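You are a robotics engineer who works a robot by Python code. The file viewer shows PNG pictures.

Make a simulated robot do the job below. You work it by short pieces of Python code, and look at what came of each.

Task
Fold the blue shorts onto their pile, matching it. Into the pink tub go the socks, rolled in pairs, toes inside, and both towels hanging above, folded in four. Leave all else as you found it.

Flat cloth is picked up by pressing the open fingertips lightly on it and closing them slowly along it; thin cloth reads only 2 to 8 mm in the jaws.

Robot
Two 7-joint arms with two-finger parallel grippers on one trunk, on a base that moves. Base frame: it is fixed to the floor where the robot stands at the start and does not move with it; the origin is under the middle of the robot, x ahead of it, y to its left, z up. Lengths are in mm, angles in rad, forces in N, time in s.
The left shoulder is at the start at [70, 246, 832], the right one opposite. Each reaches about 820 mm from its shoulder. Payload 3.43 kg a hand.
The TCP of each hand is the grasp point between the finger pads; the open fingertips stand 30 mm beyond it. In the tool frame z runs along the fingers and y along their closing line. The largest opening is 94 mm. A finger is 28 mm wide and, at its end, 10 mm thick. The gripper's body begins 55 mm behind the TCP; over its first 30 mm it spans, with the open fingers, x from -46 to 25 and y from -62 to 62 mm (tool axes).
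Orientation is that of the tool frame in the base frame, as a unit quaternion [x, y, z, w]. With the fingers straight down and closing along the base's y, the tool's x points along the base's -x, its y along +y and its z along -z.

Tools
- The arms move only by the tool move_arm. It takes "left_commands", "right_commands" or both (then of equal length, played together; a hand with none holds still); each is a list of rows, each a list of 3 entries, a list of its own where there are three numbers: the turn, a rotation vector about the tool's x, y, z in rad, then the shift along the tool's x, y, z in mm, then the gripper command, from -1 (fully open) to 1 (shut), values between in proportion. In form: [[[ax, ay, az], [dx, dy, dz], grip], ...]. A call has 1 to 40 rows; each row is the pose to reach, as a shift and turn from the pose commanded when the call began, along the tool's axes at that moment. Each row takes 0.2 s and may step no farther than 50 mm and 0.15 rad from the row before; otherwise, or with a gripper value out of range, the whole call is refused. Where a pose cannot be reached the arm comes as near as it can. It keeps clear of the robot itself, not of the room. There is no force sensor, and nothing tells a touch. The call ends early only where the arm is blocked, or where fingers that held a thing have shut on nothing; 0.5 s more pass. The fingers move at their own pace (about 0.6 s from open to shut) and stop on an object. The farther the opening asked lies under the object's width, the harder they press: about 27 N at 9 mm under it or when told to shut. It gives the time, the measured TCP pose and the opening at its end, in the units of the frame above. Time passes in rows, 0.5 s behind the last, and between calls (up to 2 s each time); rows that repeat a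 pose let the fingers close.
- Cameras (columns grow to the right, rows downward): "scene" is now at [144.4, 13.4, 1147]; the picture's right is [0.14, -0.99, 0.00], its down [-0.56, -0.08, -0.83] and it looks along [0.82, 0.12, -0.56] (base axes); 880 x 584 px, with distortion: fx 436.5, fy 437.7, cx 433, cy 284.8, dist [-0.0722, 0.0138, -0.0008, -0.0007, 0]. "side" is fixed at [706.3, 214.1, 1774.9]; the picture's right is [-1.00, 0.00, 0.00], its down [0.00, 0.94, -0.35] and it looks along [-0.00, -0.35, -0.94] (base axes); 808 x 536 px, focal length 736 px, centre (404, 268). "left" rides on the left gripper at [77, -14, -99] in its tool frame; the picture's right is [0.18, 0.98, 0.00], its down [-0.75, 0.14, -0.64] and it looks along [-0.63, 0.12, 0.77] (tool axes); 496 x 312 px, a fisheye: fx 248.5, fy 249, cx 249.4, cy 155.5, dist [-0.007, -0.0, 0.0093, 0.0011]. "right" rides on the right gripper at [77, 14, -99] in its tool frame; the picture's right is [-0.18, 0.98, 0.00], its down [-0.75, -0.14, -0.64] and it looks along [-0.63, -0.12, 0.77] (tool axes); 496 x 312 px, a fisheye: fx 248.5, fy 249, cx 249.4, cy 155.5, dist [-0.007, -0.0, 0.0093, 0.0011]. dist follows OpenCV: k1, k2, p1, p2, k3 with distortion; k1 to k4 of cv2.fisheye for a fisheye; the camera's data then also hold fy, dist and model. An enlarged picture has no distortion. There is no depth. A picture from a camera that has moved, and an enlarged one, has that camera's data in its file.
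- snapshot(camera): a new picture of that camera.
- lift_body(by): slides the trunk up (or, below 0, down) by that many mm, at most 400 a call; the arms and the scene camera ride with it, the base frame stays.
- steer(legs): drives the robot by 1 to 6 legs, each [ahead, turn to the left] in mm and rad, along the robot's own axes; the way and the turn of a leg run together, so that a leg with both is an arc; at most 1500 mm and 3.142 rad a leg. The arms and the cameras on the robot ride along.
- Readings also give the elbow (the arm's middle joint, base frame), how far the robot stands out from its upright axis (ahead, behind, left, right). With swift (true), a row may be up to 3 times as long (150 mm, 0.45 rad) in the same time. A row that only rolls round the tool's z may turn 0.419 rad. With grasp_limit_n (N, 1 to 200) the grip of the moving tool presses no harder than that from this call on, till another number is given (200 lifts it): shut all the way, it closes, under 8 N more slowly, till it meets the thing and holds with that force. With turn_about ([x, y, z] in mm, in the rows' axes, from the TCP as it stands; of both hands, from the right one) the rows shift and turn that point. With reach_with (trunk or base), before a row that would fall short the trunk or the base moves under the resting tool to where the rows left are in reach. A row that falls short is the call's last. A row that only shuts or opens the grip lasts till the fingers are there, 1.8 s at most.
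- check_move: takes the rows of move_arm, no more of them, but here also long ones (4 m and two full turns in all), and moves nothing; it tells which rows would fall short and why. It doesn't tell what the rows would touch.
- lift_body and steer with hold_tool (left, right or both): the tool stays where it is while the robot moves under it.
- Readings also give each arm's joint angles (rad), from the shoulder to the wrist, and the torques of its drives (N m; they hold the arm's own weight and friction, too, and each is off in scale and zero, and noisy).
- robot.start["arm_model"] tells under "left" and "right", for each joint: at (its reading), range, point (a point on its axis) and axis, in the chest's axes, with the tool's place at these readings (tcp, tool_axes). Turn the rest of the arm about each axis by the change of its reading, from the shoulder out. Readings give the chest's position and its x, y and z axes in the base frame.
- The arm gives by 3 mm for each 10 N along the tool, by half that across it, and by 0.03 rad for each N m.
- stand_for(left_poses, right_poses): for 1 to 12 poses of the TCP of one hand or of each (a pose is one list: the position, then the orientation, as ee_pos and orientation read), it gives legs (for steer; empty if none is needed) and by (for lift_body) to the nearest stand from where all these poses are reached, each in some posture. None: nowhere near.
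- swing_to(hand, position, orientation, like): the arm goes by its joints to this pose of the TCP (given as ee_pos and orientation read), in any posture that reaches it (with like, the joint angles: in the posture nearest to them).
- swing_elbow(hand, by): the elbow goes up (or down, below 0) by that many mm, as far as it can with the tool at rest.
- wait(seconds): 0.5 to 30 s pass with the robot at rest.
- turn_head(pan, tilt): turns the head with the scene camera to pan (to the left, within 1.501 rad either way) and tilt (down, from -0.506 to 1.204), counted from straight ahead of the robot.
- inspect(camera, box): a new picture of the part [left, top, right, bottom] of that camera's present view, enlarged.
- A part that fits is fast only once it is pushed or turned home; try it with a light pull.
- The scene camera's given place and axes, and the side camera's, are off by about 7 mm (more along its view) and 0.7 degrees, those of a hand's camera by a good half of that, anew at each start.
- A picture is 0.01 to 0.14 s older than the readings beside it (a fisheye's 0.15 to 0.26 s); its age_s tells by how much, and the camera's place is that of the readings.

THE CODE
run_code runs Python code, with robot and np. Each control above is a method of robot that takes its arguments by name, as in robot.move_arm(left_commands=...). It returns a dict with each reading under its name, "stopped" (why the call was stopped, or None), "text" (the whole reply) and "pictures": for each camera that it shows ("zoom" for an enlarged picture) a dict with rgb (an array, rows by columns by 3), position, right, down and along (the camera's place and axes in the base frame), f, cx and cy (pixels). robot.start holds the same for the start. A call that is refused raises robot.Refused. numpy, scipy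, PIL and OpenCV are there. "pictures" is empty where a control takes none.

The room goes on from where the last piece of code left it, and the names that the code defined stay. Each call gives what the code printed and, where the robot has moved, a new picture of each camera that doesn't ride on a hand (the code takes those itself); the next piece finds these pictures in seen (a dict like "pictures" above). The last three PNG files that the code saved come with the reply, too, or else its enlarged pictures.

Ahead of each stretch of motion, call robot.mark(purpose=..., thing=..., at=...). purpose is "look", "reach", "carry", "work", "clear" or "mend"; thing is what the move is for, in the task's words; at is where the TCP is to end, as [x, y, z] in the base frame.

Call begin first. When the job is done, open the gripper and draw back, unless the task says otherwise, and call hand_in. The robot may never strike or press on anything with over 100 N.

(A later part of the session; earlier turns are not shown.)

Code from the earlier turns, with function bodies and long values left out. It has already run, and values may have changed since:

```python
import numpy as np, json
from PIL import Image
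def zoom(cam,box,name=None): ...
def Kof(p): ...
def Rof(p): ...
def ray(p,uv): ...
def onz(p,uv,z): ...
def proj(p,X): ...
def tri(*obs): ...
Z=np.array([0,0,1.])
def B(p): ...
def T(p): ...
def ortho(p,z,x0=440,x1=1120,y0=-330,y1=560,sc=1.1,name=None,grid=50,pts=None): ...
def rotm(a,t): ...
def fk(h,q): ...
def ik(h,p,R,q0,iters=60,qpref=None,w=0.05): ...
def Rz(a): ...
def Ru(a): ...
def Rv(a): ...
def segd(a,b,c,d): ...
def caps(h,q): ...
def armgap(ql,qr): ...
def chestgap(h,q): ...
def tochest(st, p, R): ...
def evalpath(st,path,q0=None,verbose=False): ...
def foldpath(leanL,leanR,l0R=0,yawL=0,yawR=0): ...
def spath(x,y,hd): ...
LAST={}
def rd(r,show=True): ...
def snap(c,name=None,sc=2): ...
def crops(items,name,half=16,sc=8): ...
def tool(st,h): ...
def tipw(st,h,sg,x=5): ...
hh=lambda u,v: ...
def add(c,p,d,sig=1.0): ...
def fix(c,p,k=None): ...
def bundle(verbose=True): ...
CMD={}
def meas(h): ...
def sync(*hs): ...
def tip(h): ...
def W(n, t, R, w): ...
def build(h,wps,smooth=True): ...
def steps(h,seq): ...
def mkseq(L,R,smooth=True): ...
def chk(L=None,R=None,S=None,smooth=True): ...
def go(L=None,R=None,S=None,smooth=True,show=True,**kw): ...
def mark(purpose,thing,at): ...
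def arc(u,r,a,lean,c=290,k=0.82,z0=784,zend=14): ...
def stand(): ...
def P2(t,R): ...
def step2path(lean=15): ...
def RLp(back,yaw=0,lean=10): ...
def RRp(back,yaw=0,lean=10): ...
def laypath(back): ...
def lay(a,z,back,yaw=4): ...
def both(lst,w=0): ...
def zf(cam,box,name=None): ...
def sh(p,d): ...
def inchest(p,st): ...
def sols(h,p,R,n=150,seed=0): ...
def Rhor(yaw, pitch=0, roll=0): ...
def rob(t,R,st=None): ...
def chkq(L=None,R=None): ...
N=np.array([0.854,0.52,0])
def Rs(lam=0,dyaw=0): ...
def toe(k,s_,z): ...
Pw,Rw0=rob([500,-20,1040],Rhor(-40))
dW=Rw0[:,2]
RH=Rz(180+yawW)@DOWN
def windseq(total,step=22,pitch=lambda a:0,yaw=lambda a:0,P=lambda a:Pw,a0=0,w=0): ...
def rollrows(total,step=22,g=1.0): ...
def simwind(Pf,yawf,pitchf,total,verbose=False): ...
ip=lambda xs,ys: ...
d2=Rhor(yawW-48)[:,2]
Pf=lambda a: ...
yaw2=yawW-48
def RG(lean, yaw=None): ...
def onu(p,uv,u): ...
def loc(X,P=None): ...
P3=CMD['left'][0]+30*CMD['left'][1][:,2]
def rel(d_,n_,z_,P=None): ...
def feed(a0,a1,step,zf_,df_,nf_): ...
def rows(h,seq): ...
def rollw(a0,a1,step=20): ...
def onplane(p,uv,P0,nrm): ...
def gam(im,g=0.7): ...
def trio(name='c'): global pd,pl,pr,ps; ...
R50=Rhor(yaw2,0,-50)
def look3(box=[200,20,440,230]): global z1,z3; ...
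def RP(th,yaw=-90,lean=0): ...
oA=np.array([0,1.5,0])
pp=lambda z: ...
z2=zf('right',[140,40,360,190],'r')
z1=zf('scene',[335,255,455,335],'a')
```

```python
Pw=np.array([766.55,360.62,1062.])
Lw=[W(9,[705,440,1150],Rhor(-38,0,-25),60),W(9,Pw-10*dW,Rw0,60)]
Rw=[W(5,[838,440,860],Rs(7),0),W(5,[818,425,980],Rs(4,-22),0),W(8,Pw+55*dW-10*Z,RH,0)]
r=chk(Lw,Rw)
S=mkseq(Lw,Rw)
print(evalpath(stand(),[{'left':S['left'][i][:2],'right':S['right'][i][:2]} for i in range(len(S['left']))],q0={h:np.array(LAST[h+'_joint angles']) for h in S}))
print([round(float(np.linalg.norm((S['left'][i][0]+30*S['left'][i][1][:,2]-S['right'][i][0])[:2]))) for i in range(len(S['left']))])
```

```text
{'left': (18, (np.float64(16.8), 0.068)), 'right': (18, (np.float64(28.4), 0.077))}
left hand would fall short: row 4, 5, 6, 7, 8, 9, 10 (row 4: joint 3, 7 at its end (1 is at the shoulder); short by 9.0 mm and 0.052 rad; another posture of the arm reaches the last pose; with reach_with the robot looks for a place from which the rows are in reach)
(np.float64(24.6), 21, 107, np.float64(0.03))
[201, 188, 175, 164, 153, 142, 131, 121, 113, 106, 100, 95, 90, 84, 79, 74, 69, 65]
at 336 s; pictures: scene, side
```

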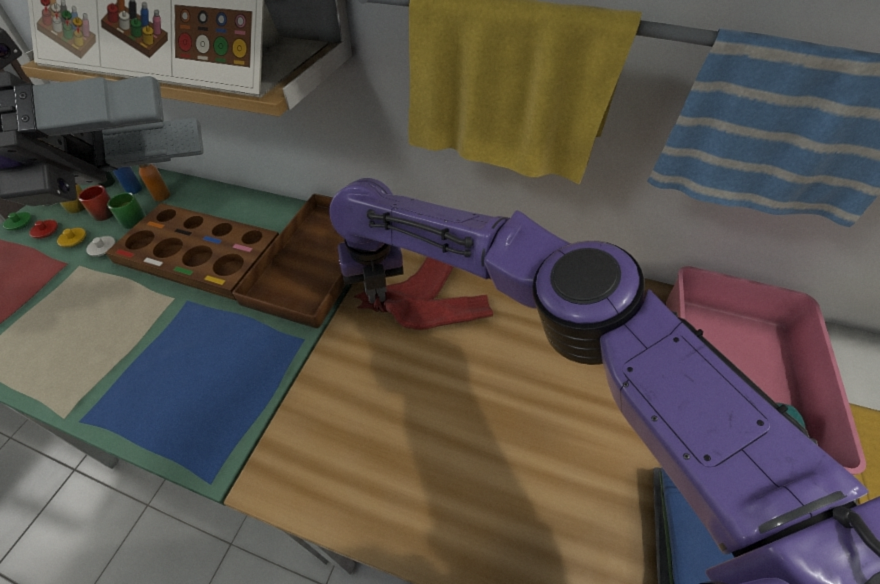

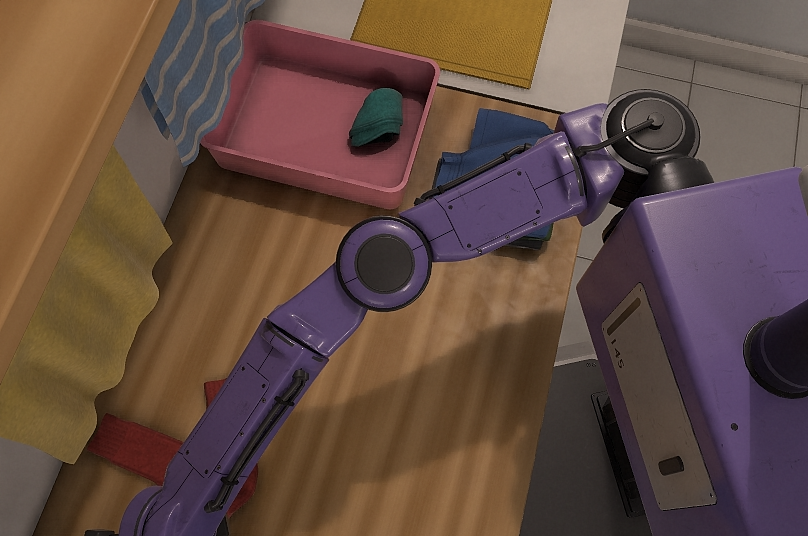

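```python
for mid,Rm in [([672,445,1140],Rhor(-42,0,-50)),([680,430,1120],Rhor(-35,0,-45))]:
    Lw=[W(9,mid,Rm,60),W(9,Pw-25*dW,Rw0,60)]
    r=chk(Lw,Rw)
    S=mkseq(Lw,Rw)
    q0={h:np.array(LAST[h+'_joint angles']) for h in S}
    print(evalpath(stand(),[{'left':S['left'][i][:2],'right':S['right'][i][:2]} for i in range(len(S['left']))],q0=q0))
    if 'every row' in r['text']: break
```

```text
{'left': (18, (np.float64(18.6), 0.111)), 'right': (18, (np.float64(28.4), 0.077))}
left hand would fall short: row 5, 6, 7, 8, 9, 10 (row 5: joint 3, 7 at its end (1 is at the shoulder); short by 11.0 mm and 0.035 rad; another posture of the arm reaches the last pose; with reach_with the robot looks for a place from which the rows are in reach)
(np.float64(18.9), 40, 101, np.float64(0.03))
{'left': (18, (np.float64(16.3), 0.097)), 'right': (18, (np.float64(28.4), 0.077))}
left hand would fall short: row 4, 5, 6, 7, 8 (row 4: joint 3, 7 at its end (1 is at the shoulder); short by 16.0 mm and 0.052 rad; another posture of the arm reaches the last pose; with reach_with the robot looks for a place from which the rows are in reach)
(np.float64(20.9), 40, 101, np.float64(0.03))
at 336 s; pictures: scene, side
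```

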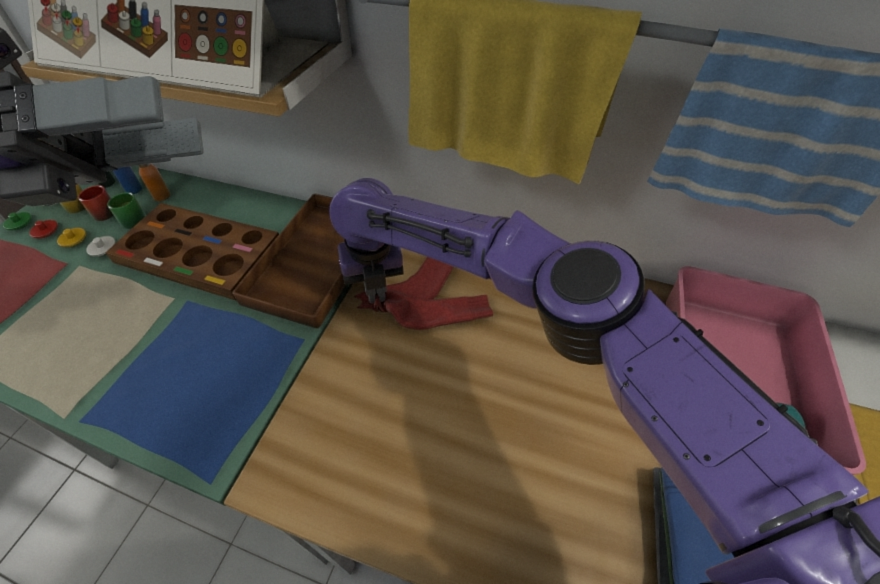

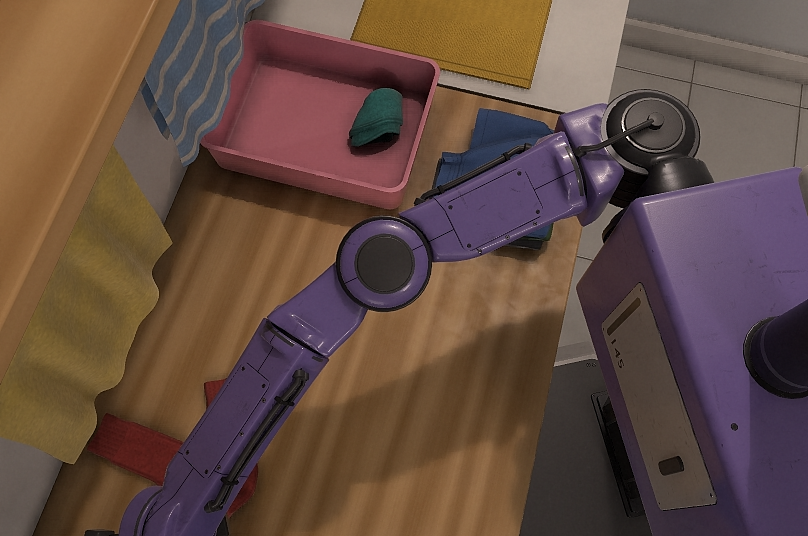

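```python
for Pc,a0 in [([700,360,1100],55),([690,345,1090],55),([712,378,1115],55),([712,378,1130],50)]:
    Pc=np.array(Pc,float);Ra=Rhor(yaw2,0,-a0)
    Lw=[W(8,rel(-70,0,0,Pc),Ra,60),W(3,Pc,Ra,60)]+[W(1,Pc,Rhor(yaw2,0,-a),0) for a in np.linspace(a0,438,17)[1:]]
    print(Pc,a0,'L:',chkq(Lw,None))
    for th in (-35,-25):
        Rw=[W(5,[838,440,860],Rs(7),0),W(5,[800,400,980],RP(-8,-10),0),W(8,rel(17,0,-10,Pc),RP(th,yaw2),0),W(6,rel(60,15,-60,Pc),RG(60),0),W(4,rel(-10,20,-165,Pc),RG(90),0),W(2,rel(-14,22,-40,Pc),RG(90),0),W(6,rel(16,3,-25,Pc),RG(5),0)]
        print('  R',th,chkq(None,Rw))
```

```text
[ 700.  360. 1100.] 55 L: left hand would fall short: row 7, 8 (row 7: joint 3, 7 at its end (1 is at the shoulder); short by 19.0 mm and 0.017 rad; another posture of the arm reaches the last pose; with reach_with the robot looks for a place from which the rows are in reach)
  R -35 every row is in reach
  R -25 every row is in reach
[ 690.  345. 1090.] 55 L: left hand would fall short: row 5, 6, 7, 8 (row 5: joint 3, 7 at its end (1 is at the shoulder); short by 9.0 mm and 0.0 rad; another posture of the arm reaches the last pose; with reach_with the robot looks for a place from which the rows are in reach)
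  R -35 every row is in reach
  R -25 every row is in reach
[ 712.  378. 1115.] 55 L: every row is in reach
  R -35 every row is in reach
  R -25 every row is in reach
[ 712.  378. 1130.] 50 L: left hand would fall short: row 7, 8 (row 7: joint 3, 7 at its end (1 is at the shoulder); short by 8.0 mm and 0.0 rad; another posture of the arm reaches the last pose; with reach_with the robot looks for a place from which the rows are in reach)
  R -35 right hand would fall short: row 18 (row 18: joint 6 at its end (1 is at the shoulder); short by 18.0 mm and 0.122 rad; another posture of the arm reaches the last pose; with reach_with the robot looks for a place from which the rows are in reach)
  R -25 every row is in reach
at 336 s; pictures: scene, side
```

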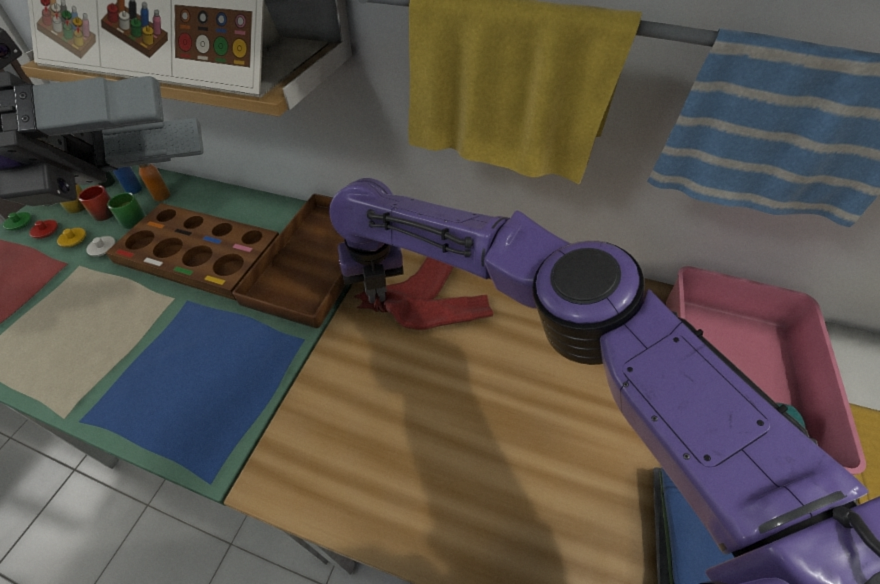

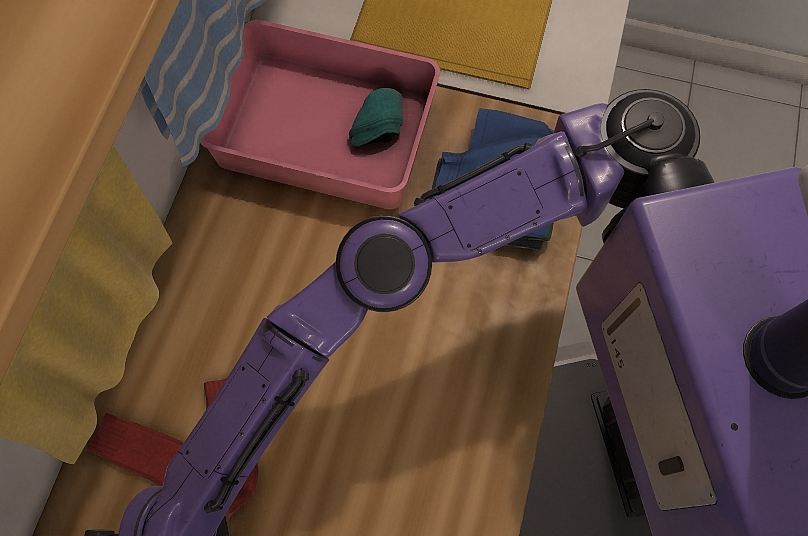

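```python
R55=Rhor(yaw2,0,-55)
Lw=[W(6,tip('left'),R50,60),W(12,rel(-55,0,0),R55,60)]
Rw=[W(5,[838,438,860],Rs(7),0),W(6,[800,385,985],RP(-8,-12),0),W(8,rel(40,3,-10),RP(-35,yaw2),0)]
r=chk(Lw,Rw)
S=mkseq(Lw,Rw)
q0={h:np.array(LAST[h+'_joint angles']) for h in S}
ev=evalpath(stand(),[{'left':S['left'][i][:2],'right':S['right'][i][:2]} for i in range(len(S['left']))],q0=q0);print(ev)
if 'every row' in r['text'] and ev[1]>15 and max(steps(h,S[h])[1] for h in S)<0.15:
    mark('carry','red socks',rel(40,-14,15))
    r=go(Lw,Rw)
    trio()
    z1=zf('scene',[200,130,480,420],'a');Image.fromarray(gam(z1['rgb'],0.6)).save('a.png')
```

```text
{'left': (19, (np.float64(18.0), 0.007)), 'right': (19, (np.float64(24.8), 0.131))}
every row is in reach
(np.float64(5.1), 54, 118, np.float64(0.03))
t 340.7 stopped None base [338.8, 68.5, 0.212] chest [340.4, 67.6, 1102.1]
left tcp [ 671.   452.4 1115.5] tip [ 685.5  426.1 1115.4] open 59.5 q [0.78, 1.05, 2.52, 2.03, -0.31, -0.99, -3.01] elb [ 268.  679. 1007.]
right tcp [ 743.9  349.7 1130.1] tip [ 728.9  341.4 1105.5] open 5.7 q [2.27, -0.09, 0.77, 0.86, 1.07, -2.78, 0.32] elb [ 672.  111. 1271.]
 err left [ 0.1 -0.1  0.5] tq [10.48, 4.25, 8.62, 1.92, 0.64, 0.69, 0.0]
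 err right [ 0.1 -0.1  0.5] tq [17.58, 4.96, 2.95, -8.05, 0.29, 0.11, 0.15]
at 342 s; pictures: scene, side, c.png, a.png
```

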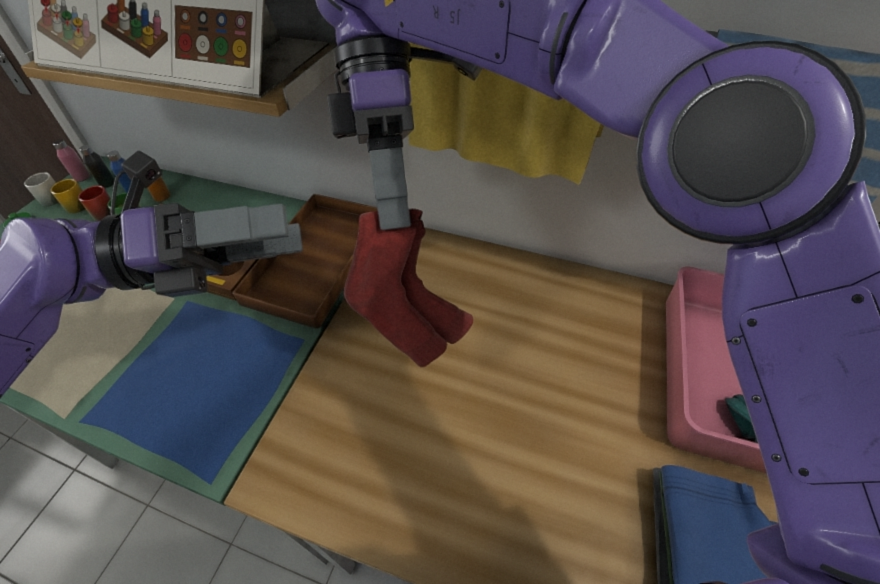

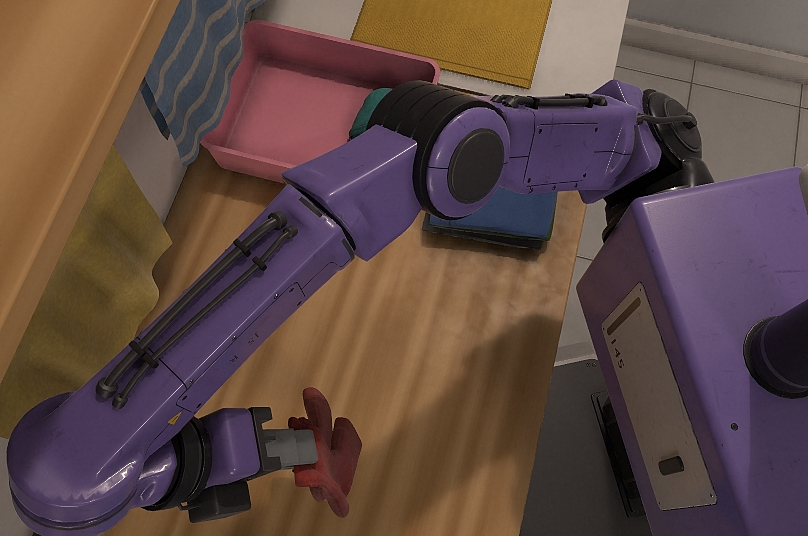

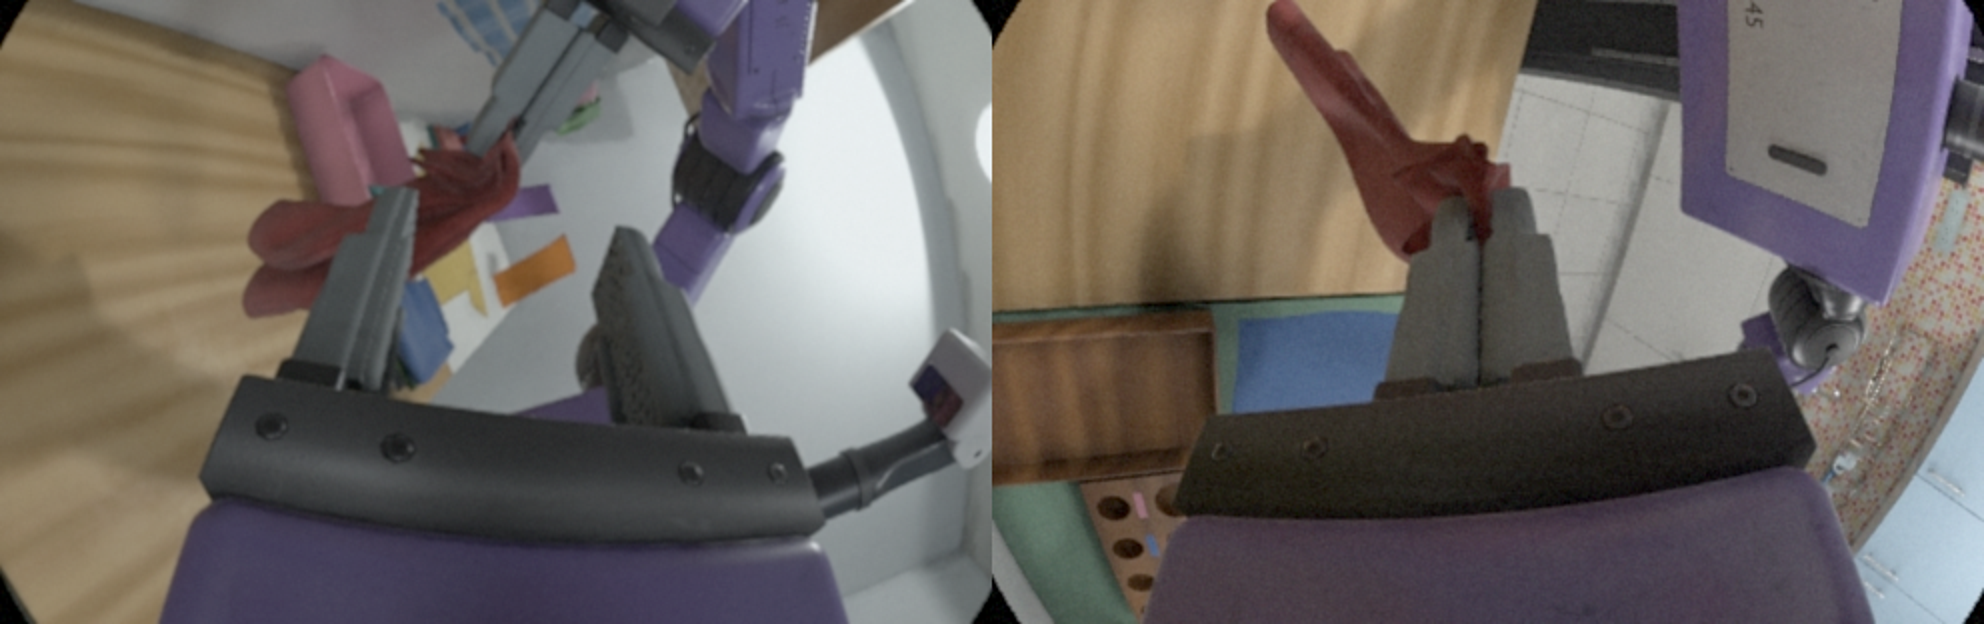

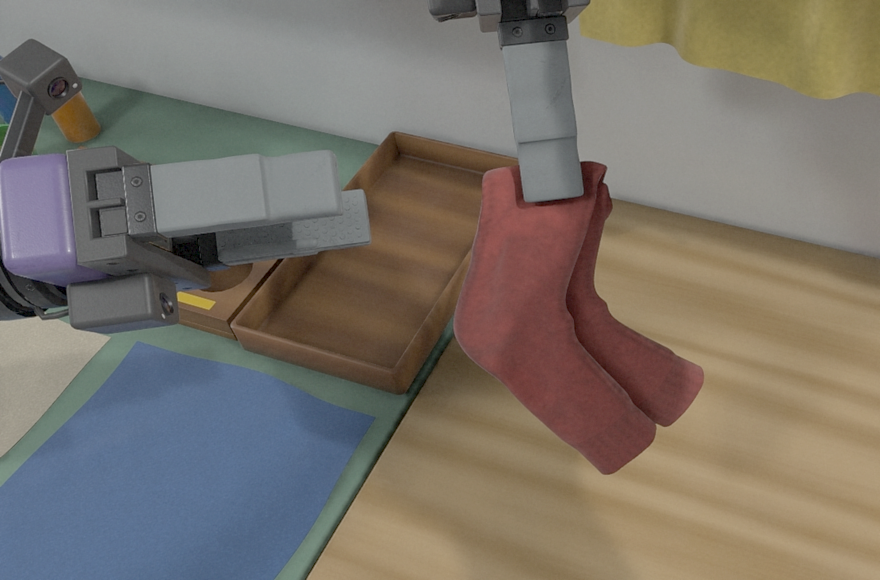

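```python
z1=zf('scene',[335,185,445,275],'a');Image.fromarray(gam(z1['rgb'],0.55)).save('a.png')
z4=zf('left',[190,45,290,135],'b');Image.fromarray(gam(z4['rgb'],0.55)).resize((992,992)).save('b.png')
z3=zf('side',[260,410,380,530],'c');Image.fromarray(gam(z3['rgb'],0.55)).save('c.png')
```

```text
at 342 s; pictures: a.png, b.png, c.png
```

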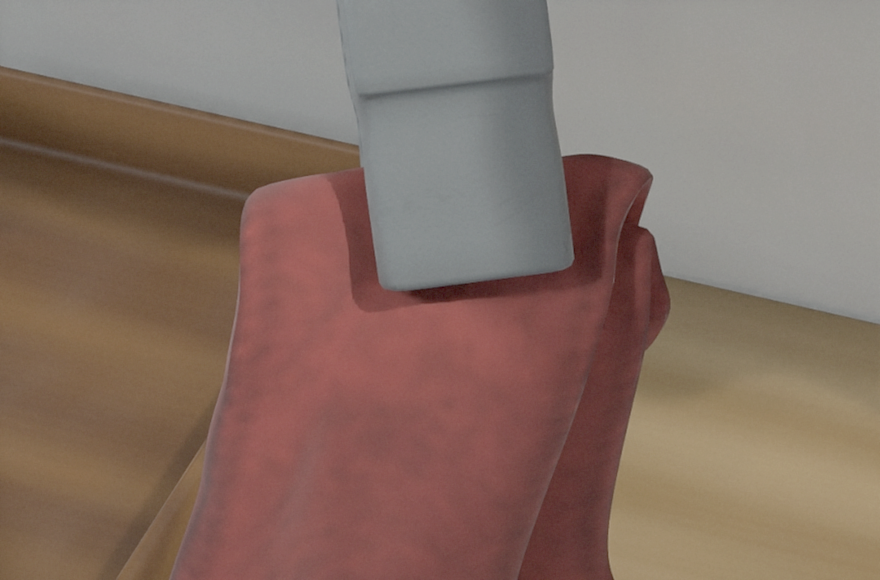

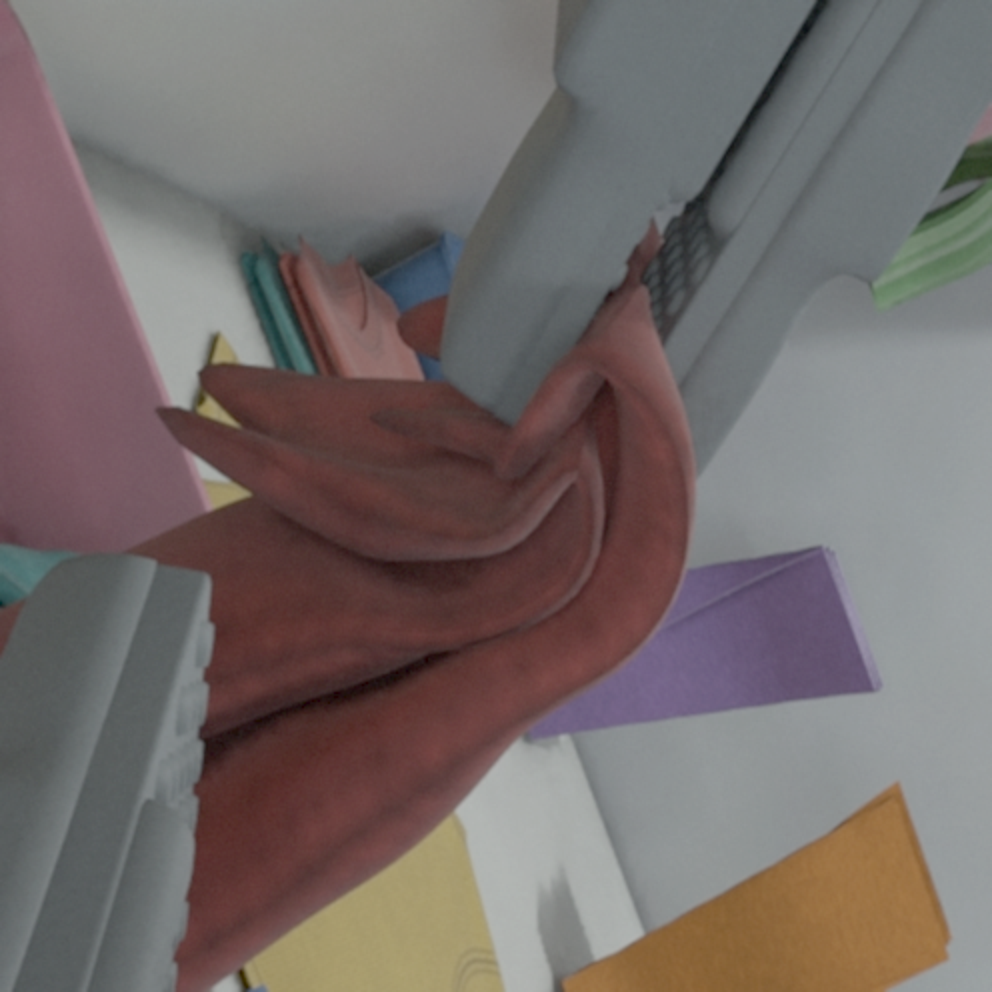

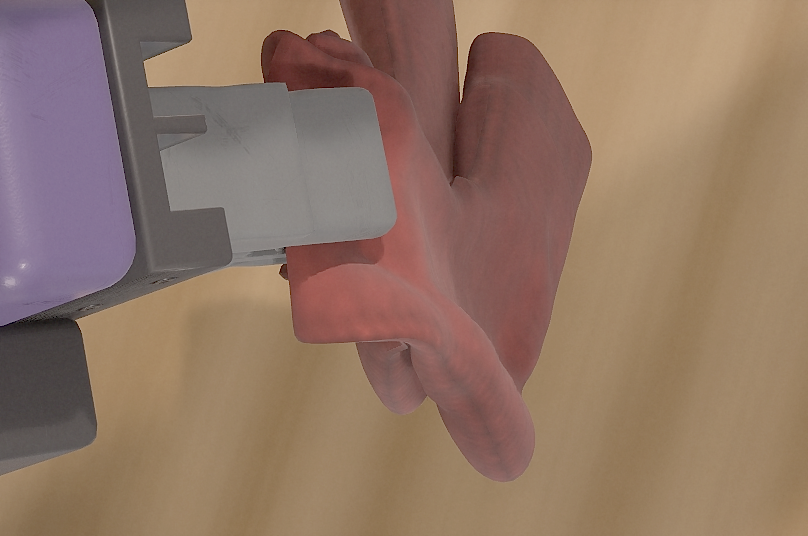

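```python
Lw=[W(2,rel(-35,0,0),R55,70),W(4,P3,R55,68)]
Rw=[W(3,rel(26,0,1),RP(-35,yaw2),0),W(3,rel(14.5,0,1),RP(-35,yaw2),0)]
r=chk(Lw,Rw)
if 'every row' in r['text']:
    mark('reach','red socks',P3-30*d2)
    r=go(Lw,Rw)
    z1=zf('scene',[300,180,420,280],'a');Image.fromarray(gam(z1['rgb'],0.55)).save('a.png')
    z4=zf('left',[150,40,350,200],'b');Image.fromarray(gam(z4['rgb'],0.55)).resize((992,992)).save('b.png')
    z3=zf('side',[250,430,380,536],'c');Image.fromarray(gam(z3['rgb'],0.55)).save('c.png')
```

```text
{'left': (6, (np.float64(10.3), 0.0)), 'right': (6, (np.float64(7.4), 0.0))}
right hand would fall short: row 2, 3, 4, 5, 6 (row 2: joint 6 at its end (1 is at the shoulder); short by 3.0 mm and 0.0 rad; the last pose is in reach with the trunk moved by 150.0 mm; with reach_with the robot looks for a place from which the rows are in reach)
at 342 s; pictures: scene, side
```

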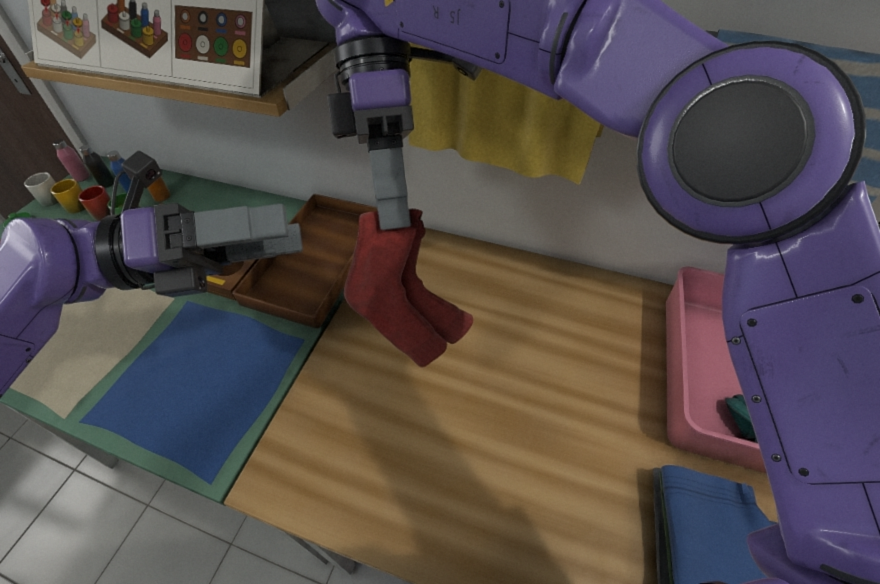

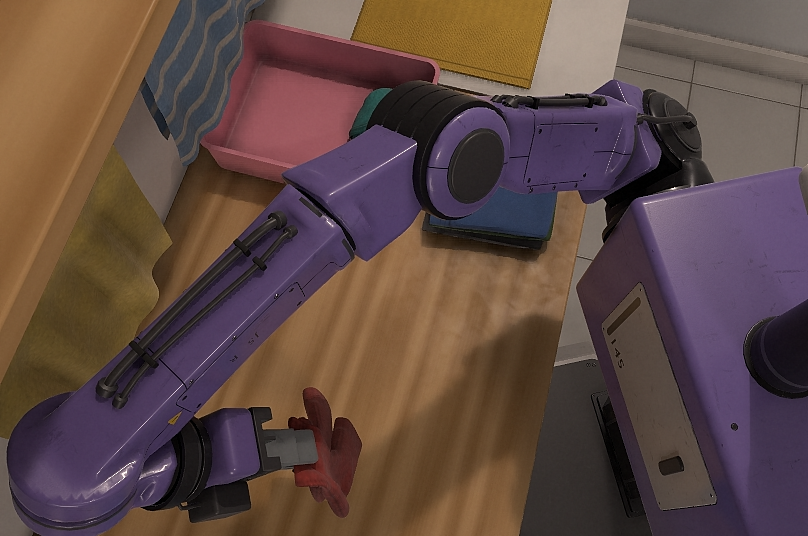

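```python
P3old=P3.copy()
Pn=rel(25.5,3,-11)
Lw=[W(3,rel(-40,0,0,Pn),R55,70),W(4,Pn,R55,68)]
tL=chkq(Lw+[W(1,Pn,Rhor(yaw2,0,-a),0) for a in np.linspace(55,438,18)[1:]],None);print(tL)
print(chkq(None,[W(3,rel(50,0,20,Pn),RP(-25,yaw2),0),W(8,rel(85,15,-50,Pn),RG(55),0),W(5,rel(-10,20,-165,Pn),RG(90),0),W(2,rel(-14,22,-40,Pn),RG(90),0),W(6,rel(16,3,-25,Pn),RG(5),0)]))
r=chk(Lw,None)
if 'every row' in r['text'] and 'every row' in tL:
    P3=Pn
    mark('reach','red socks',P3-30*d2)
    r=go(Lw,None)
    z1=zf('scene',[330,180,450,280],'a');Image.fromarray(gam(z1['rgb'],0.55)).save('a.png')
    z4=zf('left',[150,40,350,200],'b');Image.fromarray(gam(z4['rgb'],0.55)).resize((992,992)).save('b.png')
    z3=zf('side',[250,430,380,536],'c');Image.fromarray(gam(z3['rgb'],0.55)).save('c.png')
```

```text
every row is in reach
every row is in reach
{'left': (7, (np.float64(15.5), 0.0))}
every row is in reach
t 343.7 stopped None base [338.8, 68.5, 0.212] chest [340.6, 67.3, 1102.2]
left tcp [ 707.4  380.5 1104.6] tip [ 721.8  354.2 1104.5] open 69.5 q [0.92, 0.88, 2.32, 2.03, -0.56, -0.79, -2.95] elb [322. 668. 995.]
right tcp [ 744.1  349.4 1130.1] tip [ 729.1  341.  1105.5] open 5.7 q [2.27, -0.09, 0.77, 0.86, 1.06, -2.78, 0.32] elb [ 672.  111. 1271.]
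 err left [ 0.2 -0.   0.6] tq [11.47, 1.07, 8.54, 2.46, 0.42, 0.83, 0.01]
at 344 s; pictures: scene, side, a.png, b.png, c.png
```

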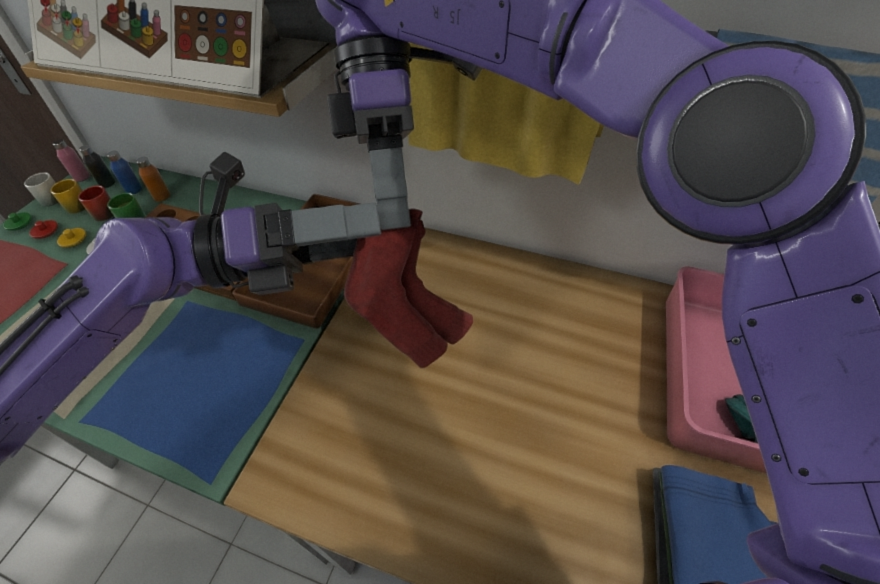

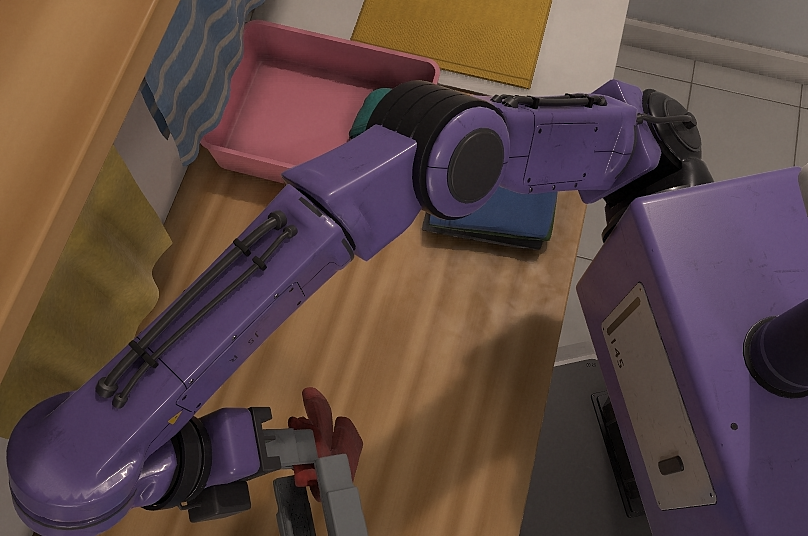

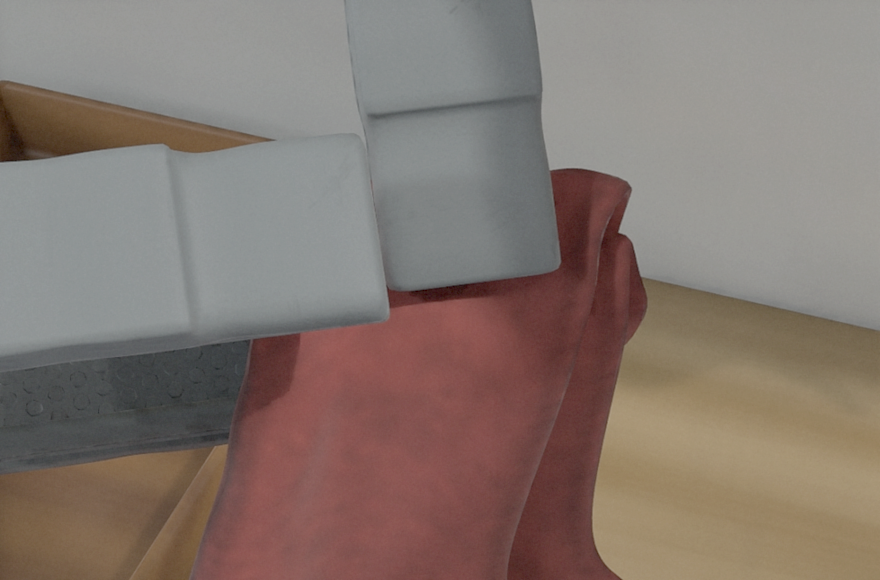

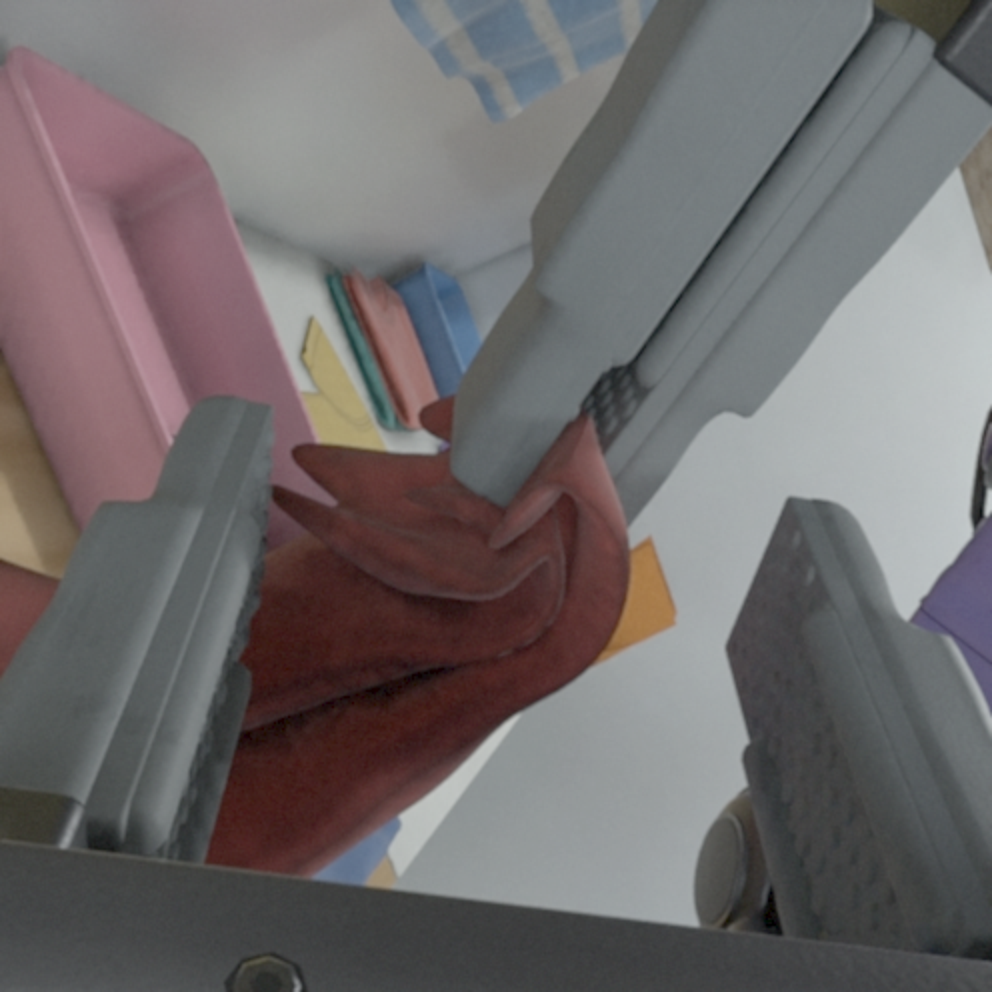

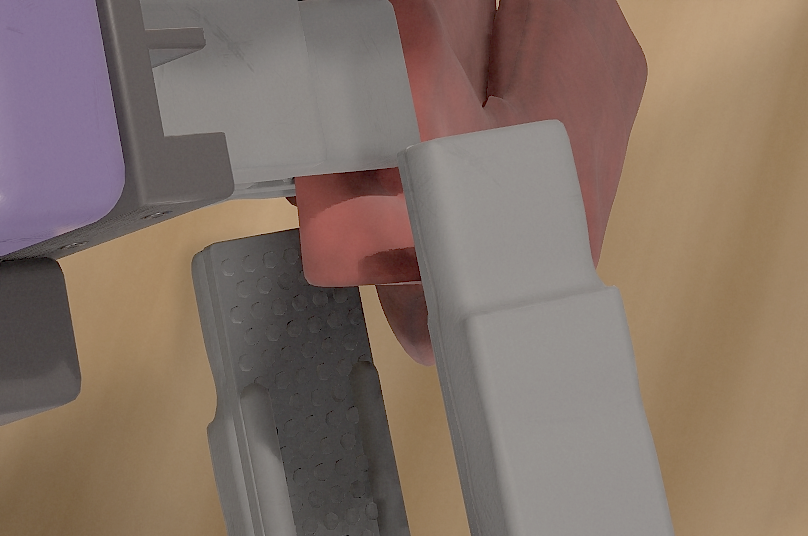

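```python
mark('reach','red socks',P3-30*d2)
r=go([W(5,P3,R55,12),W(1,P3,R55,0)],None,smooth=False)
z4=zf('left',[190,60,320,190],'b');Image.fromarray(gam(z4['rgb'],0.55)).resize((992,992)).save('b.png')
z1=zf('scene',[330,180,450,280],'a');Image.fromarray(gam(z1['rgb'],0.55)).save('a.png')
```

```text
t 345.6 stopped None base [338.8, 68.5, 0.212] chest [340.4, 67.5, 1102.2]
left tcp [ 706.6  380.1 1104.6] tip [ 721.   353.8 1104.6] open 8.3 q [0.92, 0.88, 2.32, 2.04, -0.56, -0.79, -2.95] elb [322. 668. 995.]
right tcp [ 744.2  349.2 1129.5] tip [ 729.2  340.8 1104.9] open 5.9 q [2.27, -0.09, 0.77, 0.86, 1.07, -2.78, 0.32] elb [ 672.  111. 1270.]
 err left [-0.6 -0.4  0.6] tq [10.0, 2.2, 8.38, 1.71, 0.42, 0.82, 0.03]
at 346 s; pictures: scene, side, b.png, a.png
```

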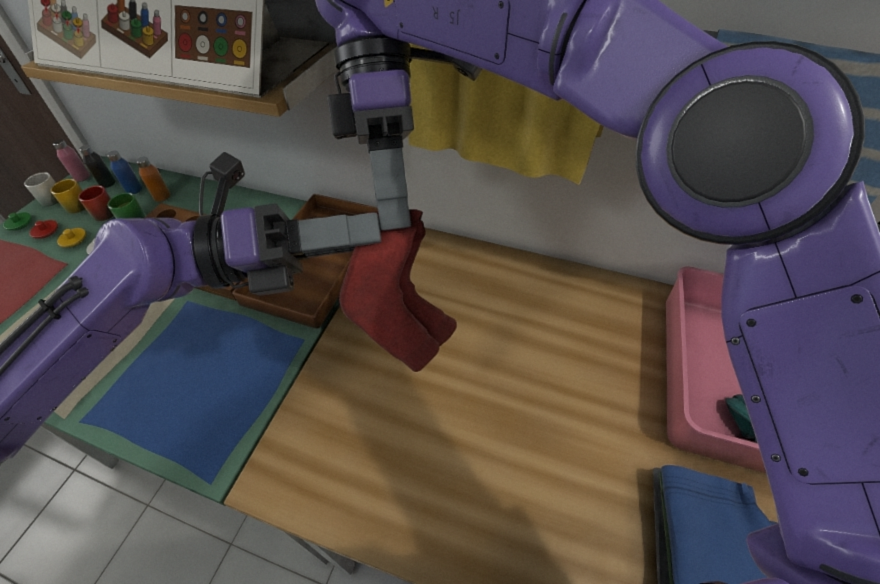

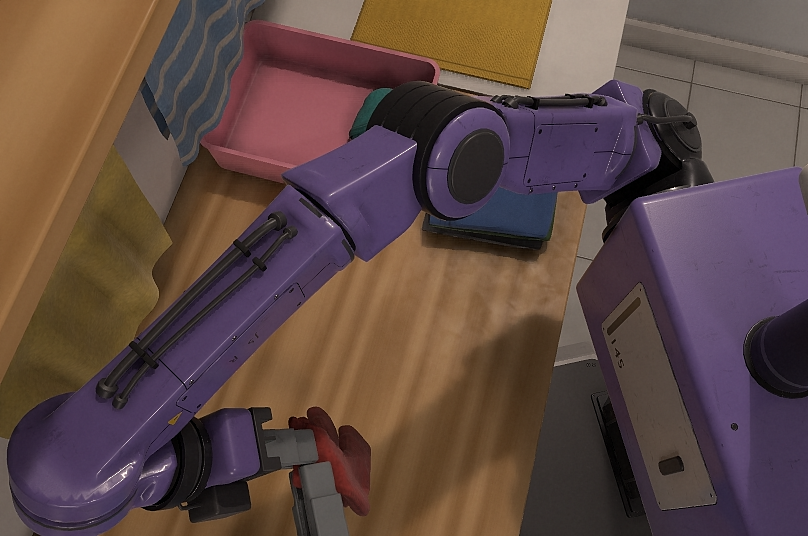

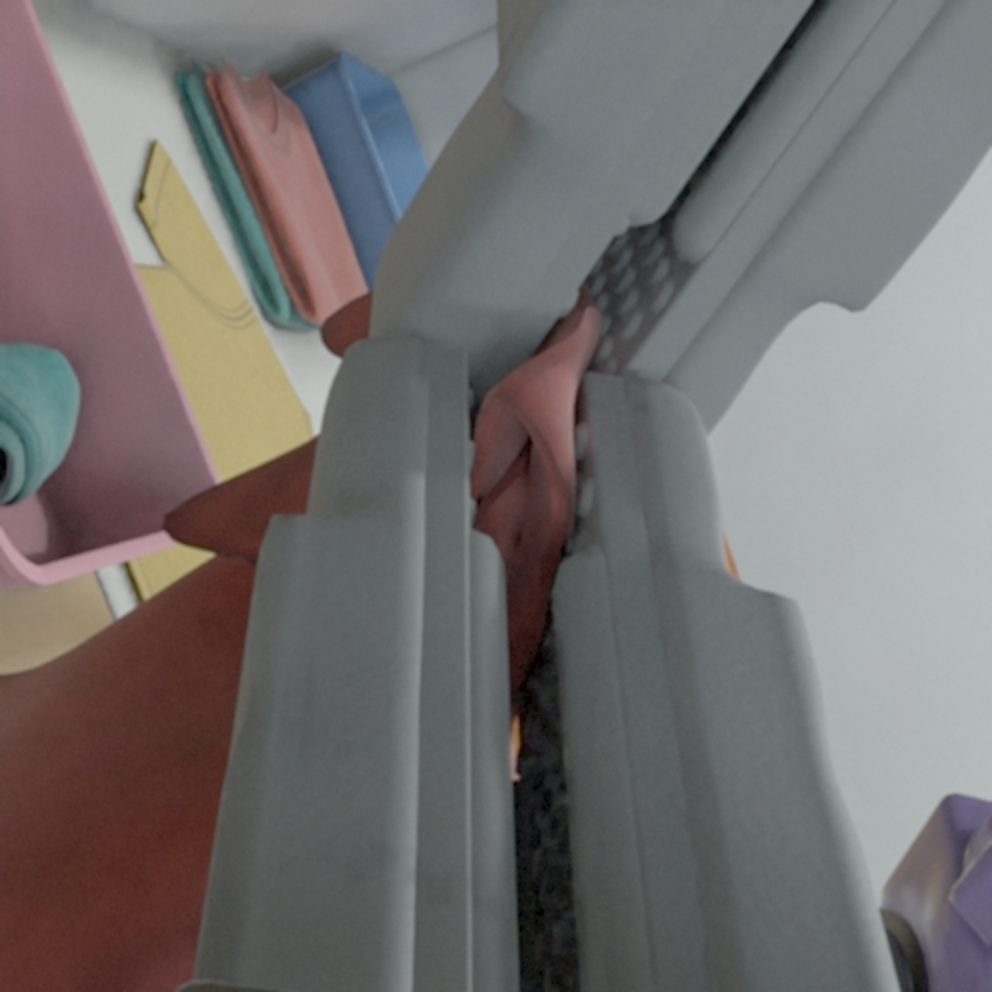

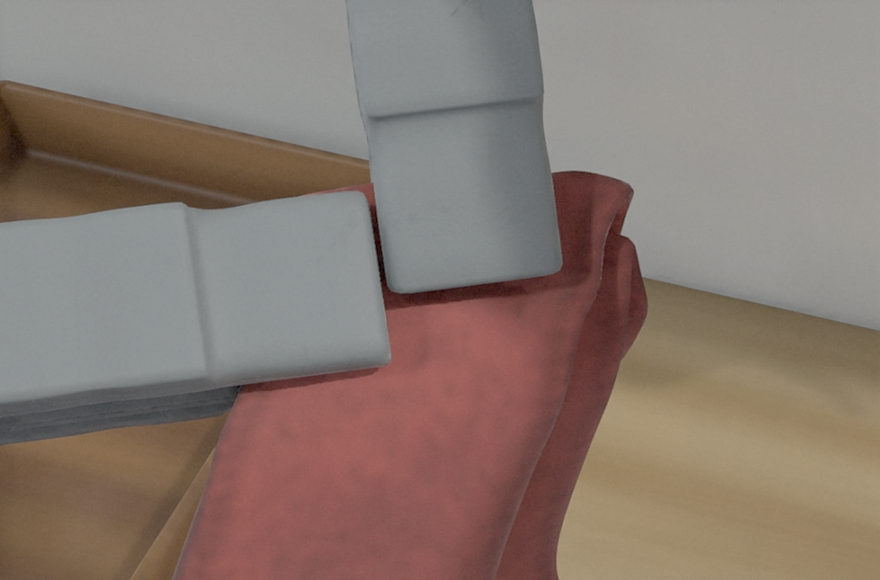

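```python
t0=CMD['right'][0]+30*CMD['right'][1][:,2];up=-RP(-35,yaw2)[:,2]
Rw=[W(2,t0+2*d2,RP(-34,yaw2),26),W(3,t0+36*d2+16*up,RP(-22,yaw2),36),W(7,rel(105,12,-50),RG(45),60),W(6,rel(85,18,-150),RG(90),72)]
r=chk(None,Rw)
if 'every row' in r['text'] and steps('right',mkseq(None,Rw)['right'])[1]<0.15:
    mark('reach','red socks',rel(115,18,-150))
    r=go(None,Rw)
    trio()
    z1=zf('scene',[310,180,500,400],'a');z2=zf('right',[160,0,340,200],'b')
    for n in 'ab':
        im=np.array(Image.open(n+'.png'));Image.fromarray(gam(im,0.55)).resize((im.shape[1]*2,im.shape[0]*2),Image.BICUBIC).save(n+'.png')
```

```text
{'right': (18, (np.float64(24.7), 0.131))}
every row is in reach
t 350.7 stopped None base [338.8, 68.5, 0.212] chest [340.2, 67.3, 1101.7]
left tcp [ 706.6  380.1 1104.5] tip [ 721.1  353.8 1104.4] open 6.6 q [0.92, 0.88, 2.32, 2.04, -0.57, -0.78, -2.95] elb [322. 668. 995.]
right tcp [762.1 244.4 955.1] tip [747.6 270.6 955.1] open 71.8 q [1.67, 1.14, 1.03, 1.9, 0.55, -1.08, -1.85] elb [ 728. -196. 1100.]
 err right [ 0.7 -0.4  1.1] tq [11.95, -0.05, 8.44, -1.35, 0.63, -0.16, 0.05]
at 351 s; pictures: scene, side, c.png, a.png, b.png
```

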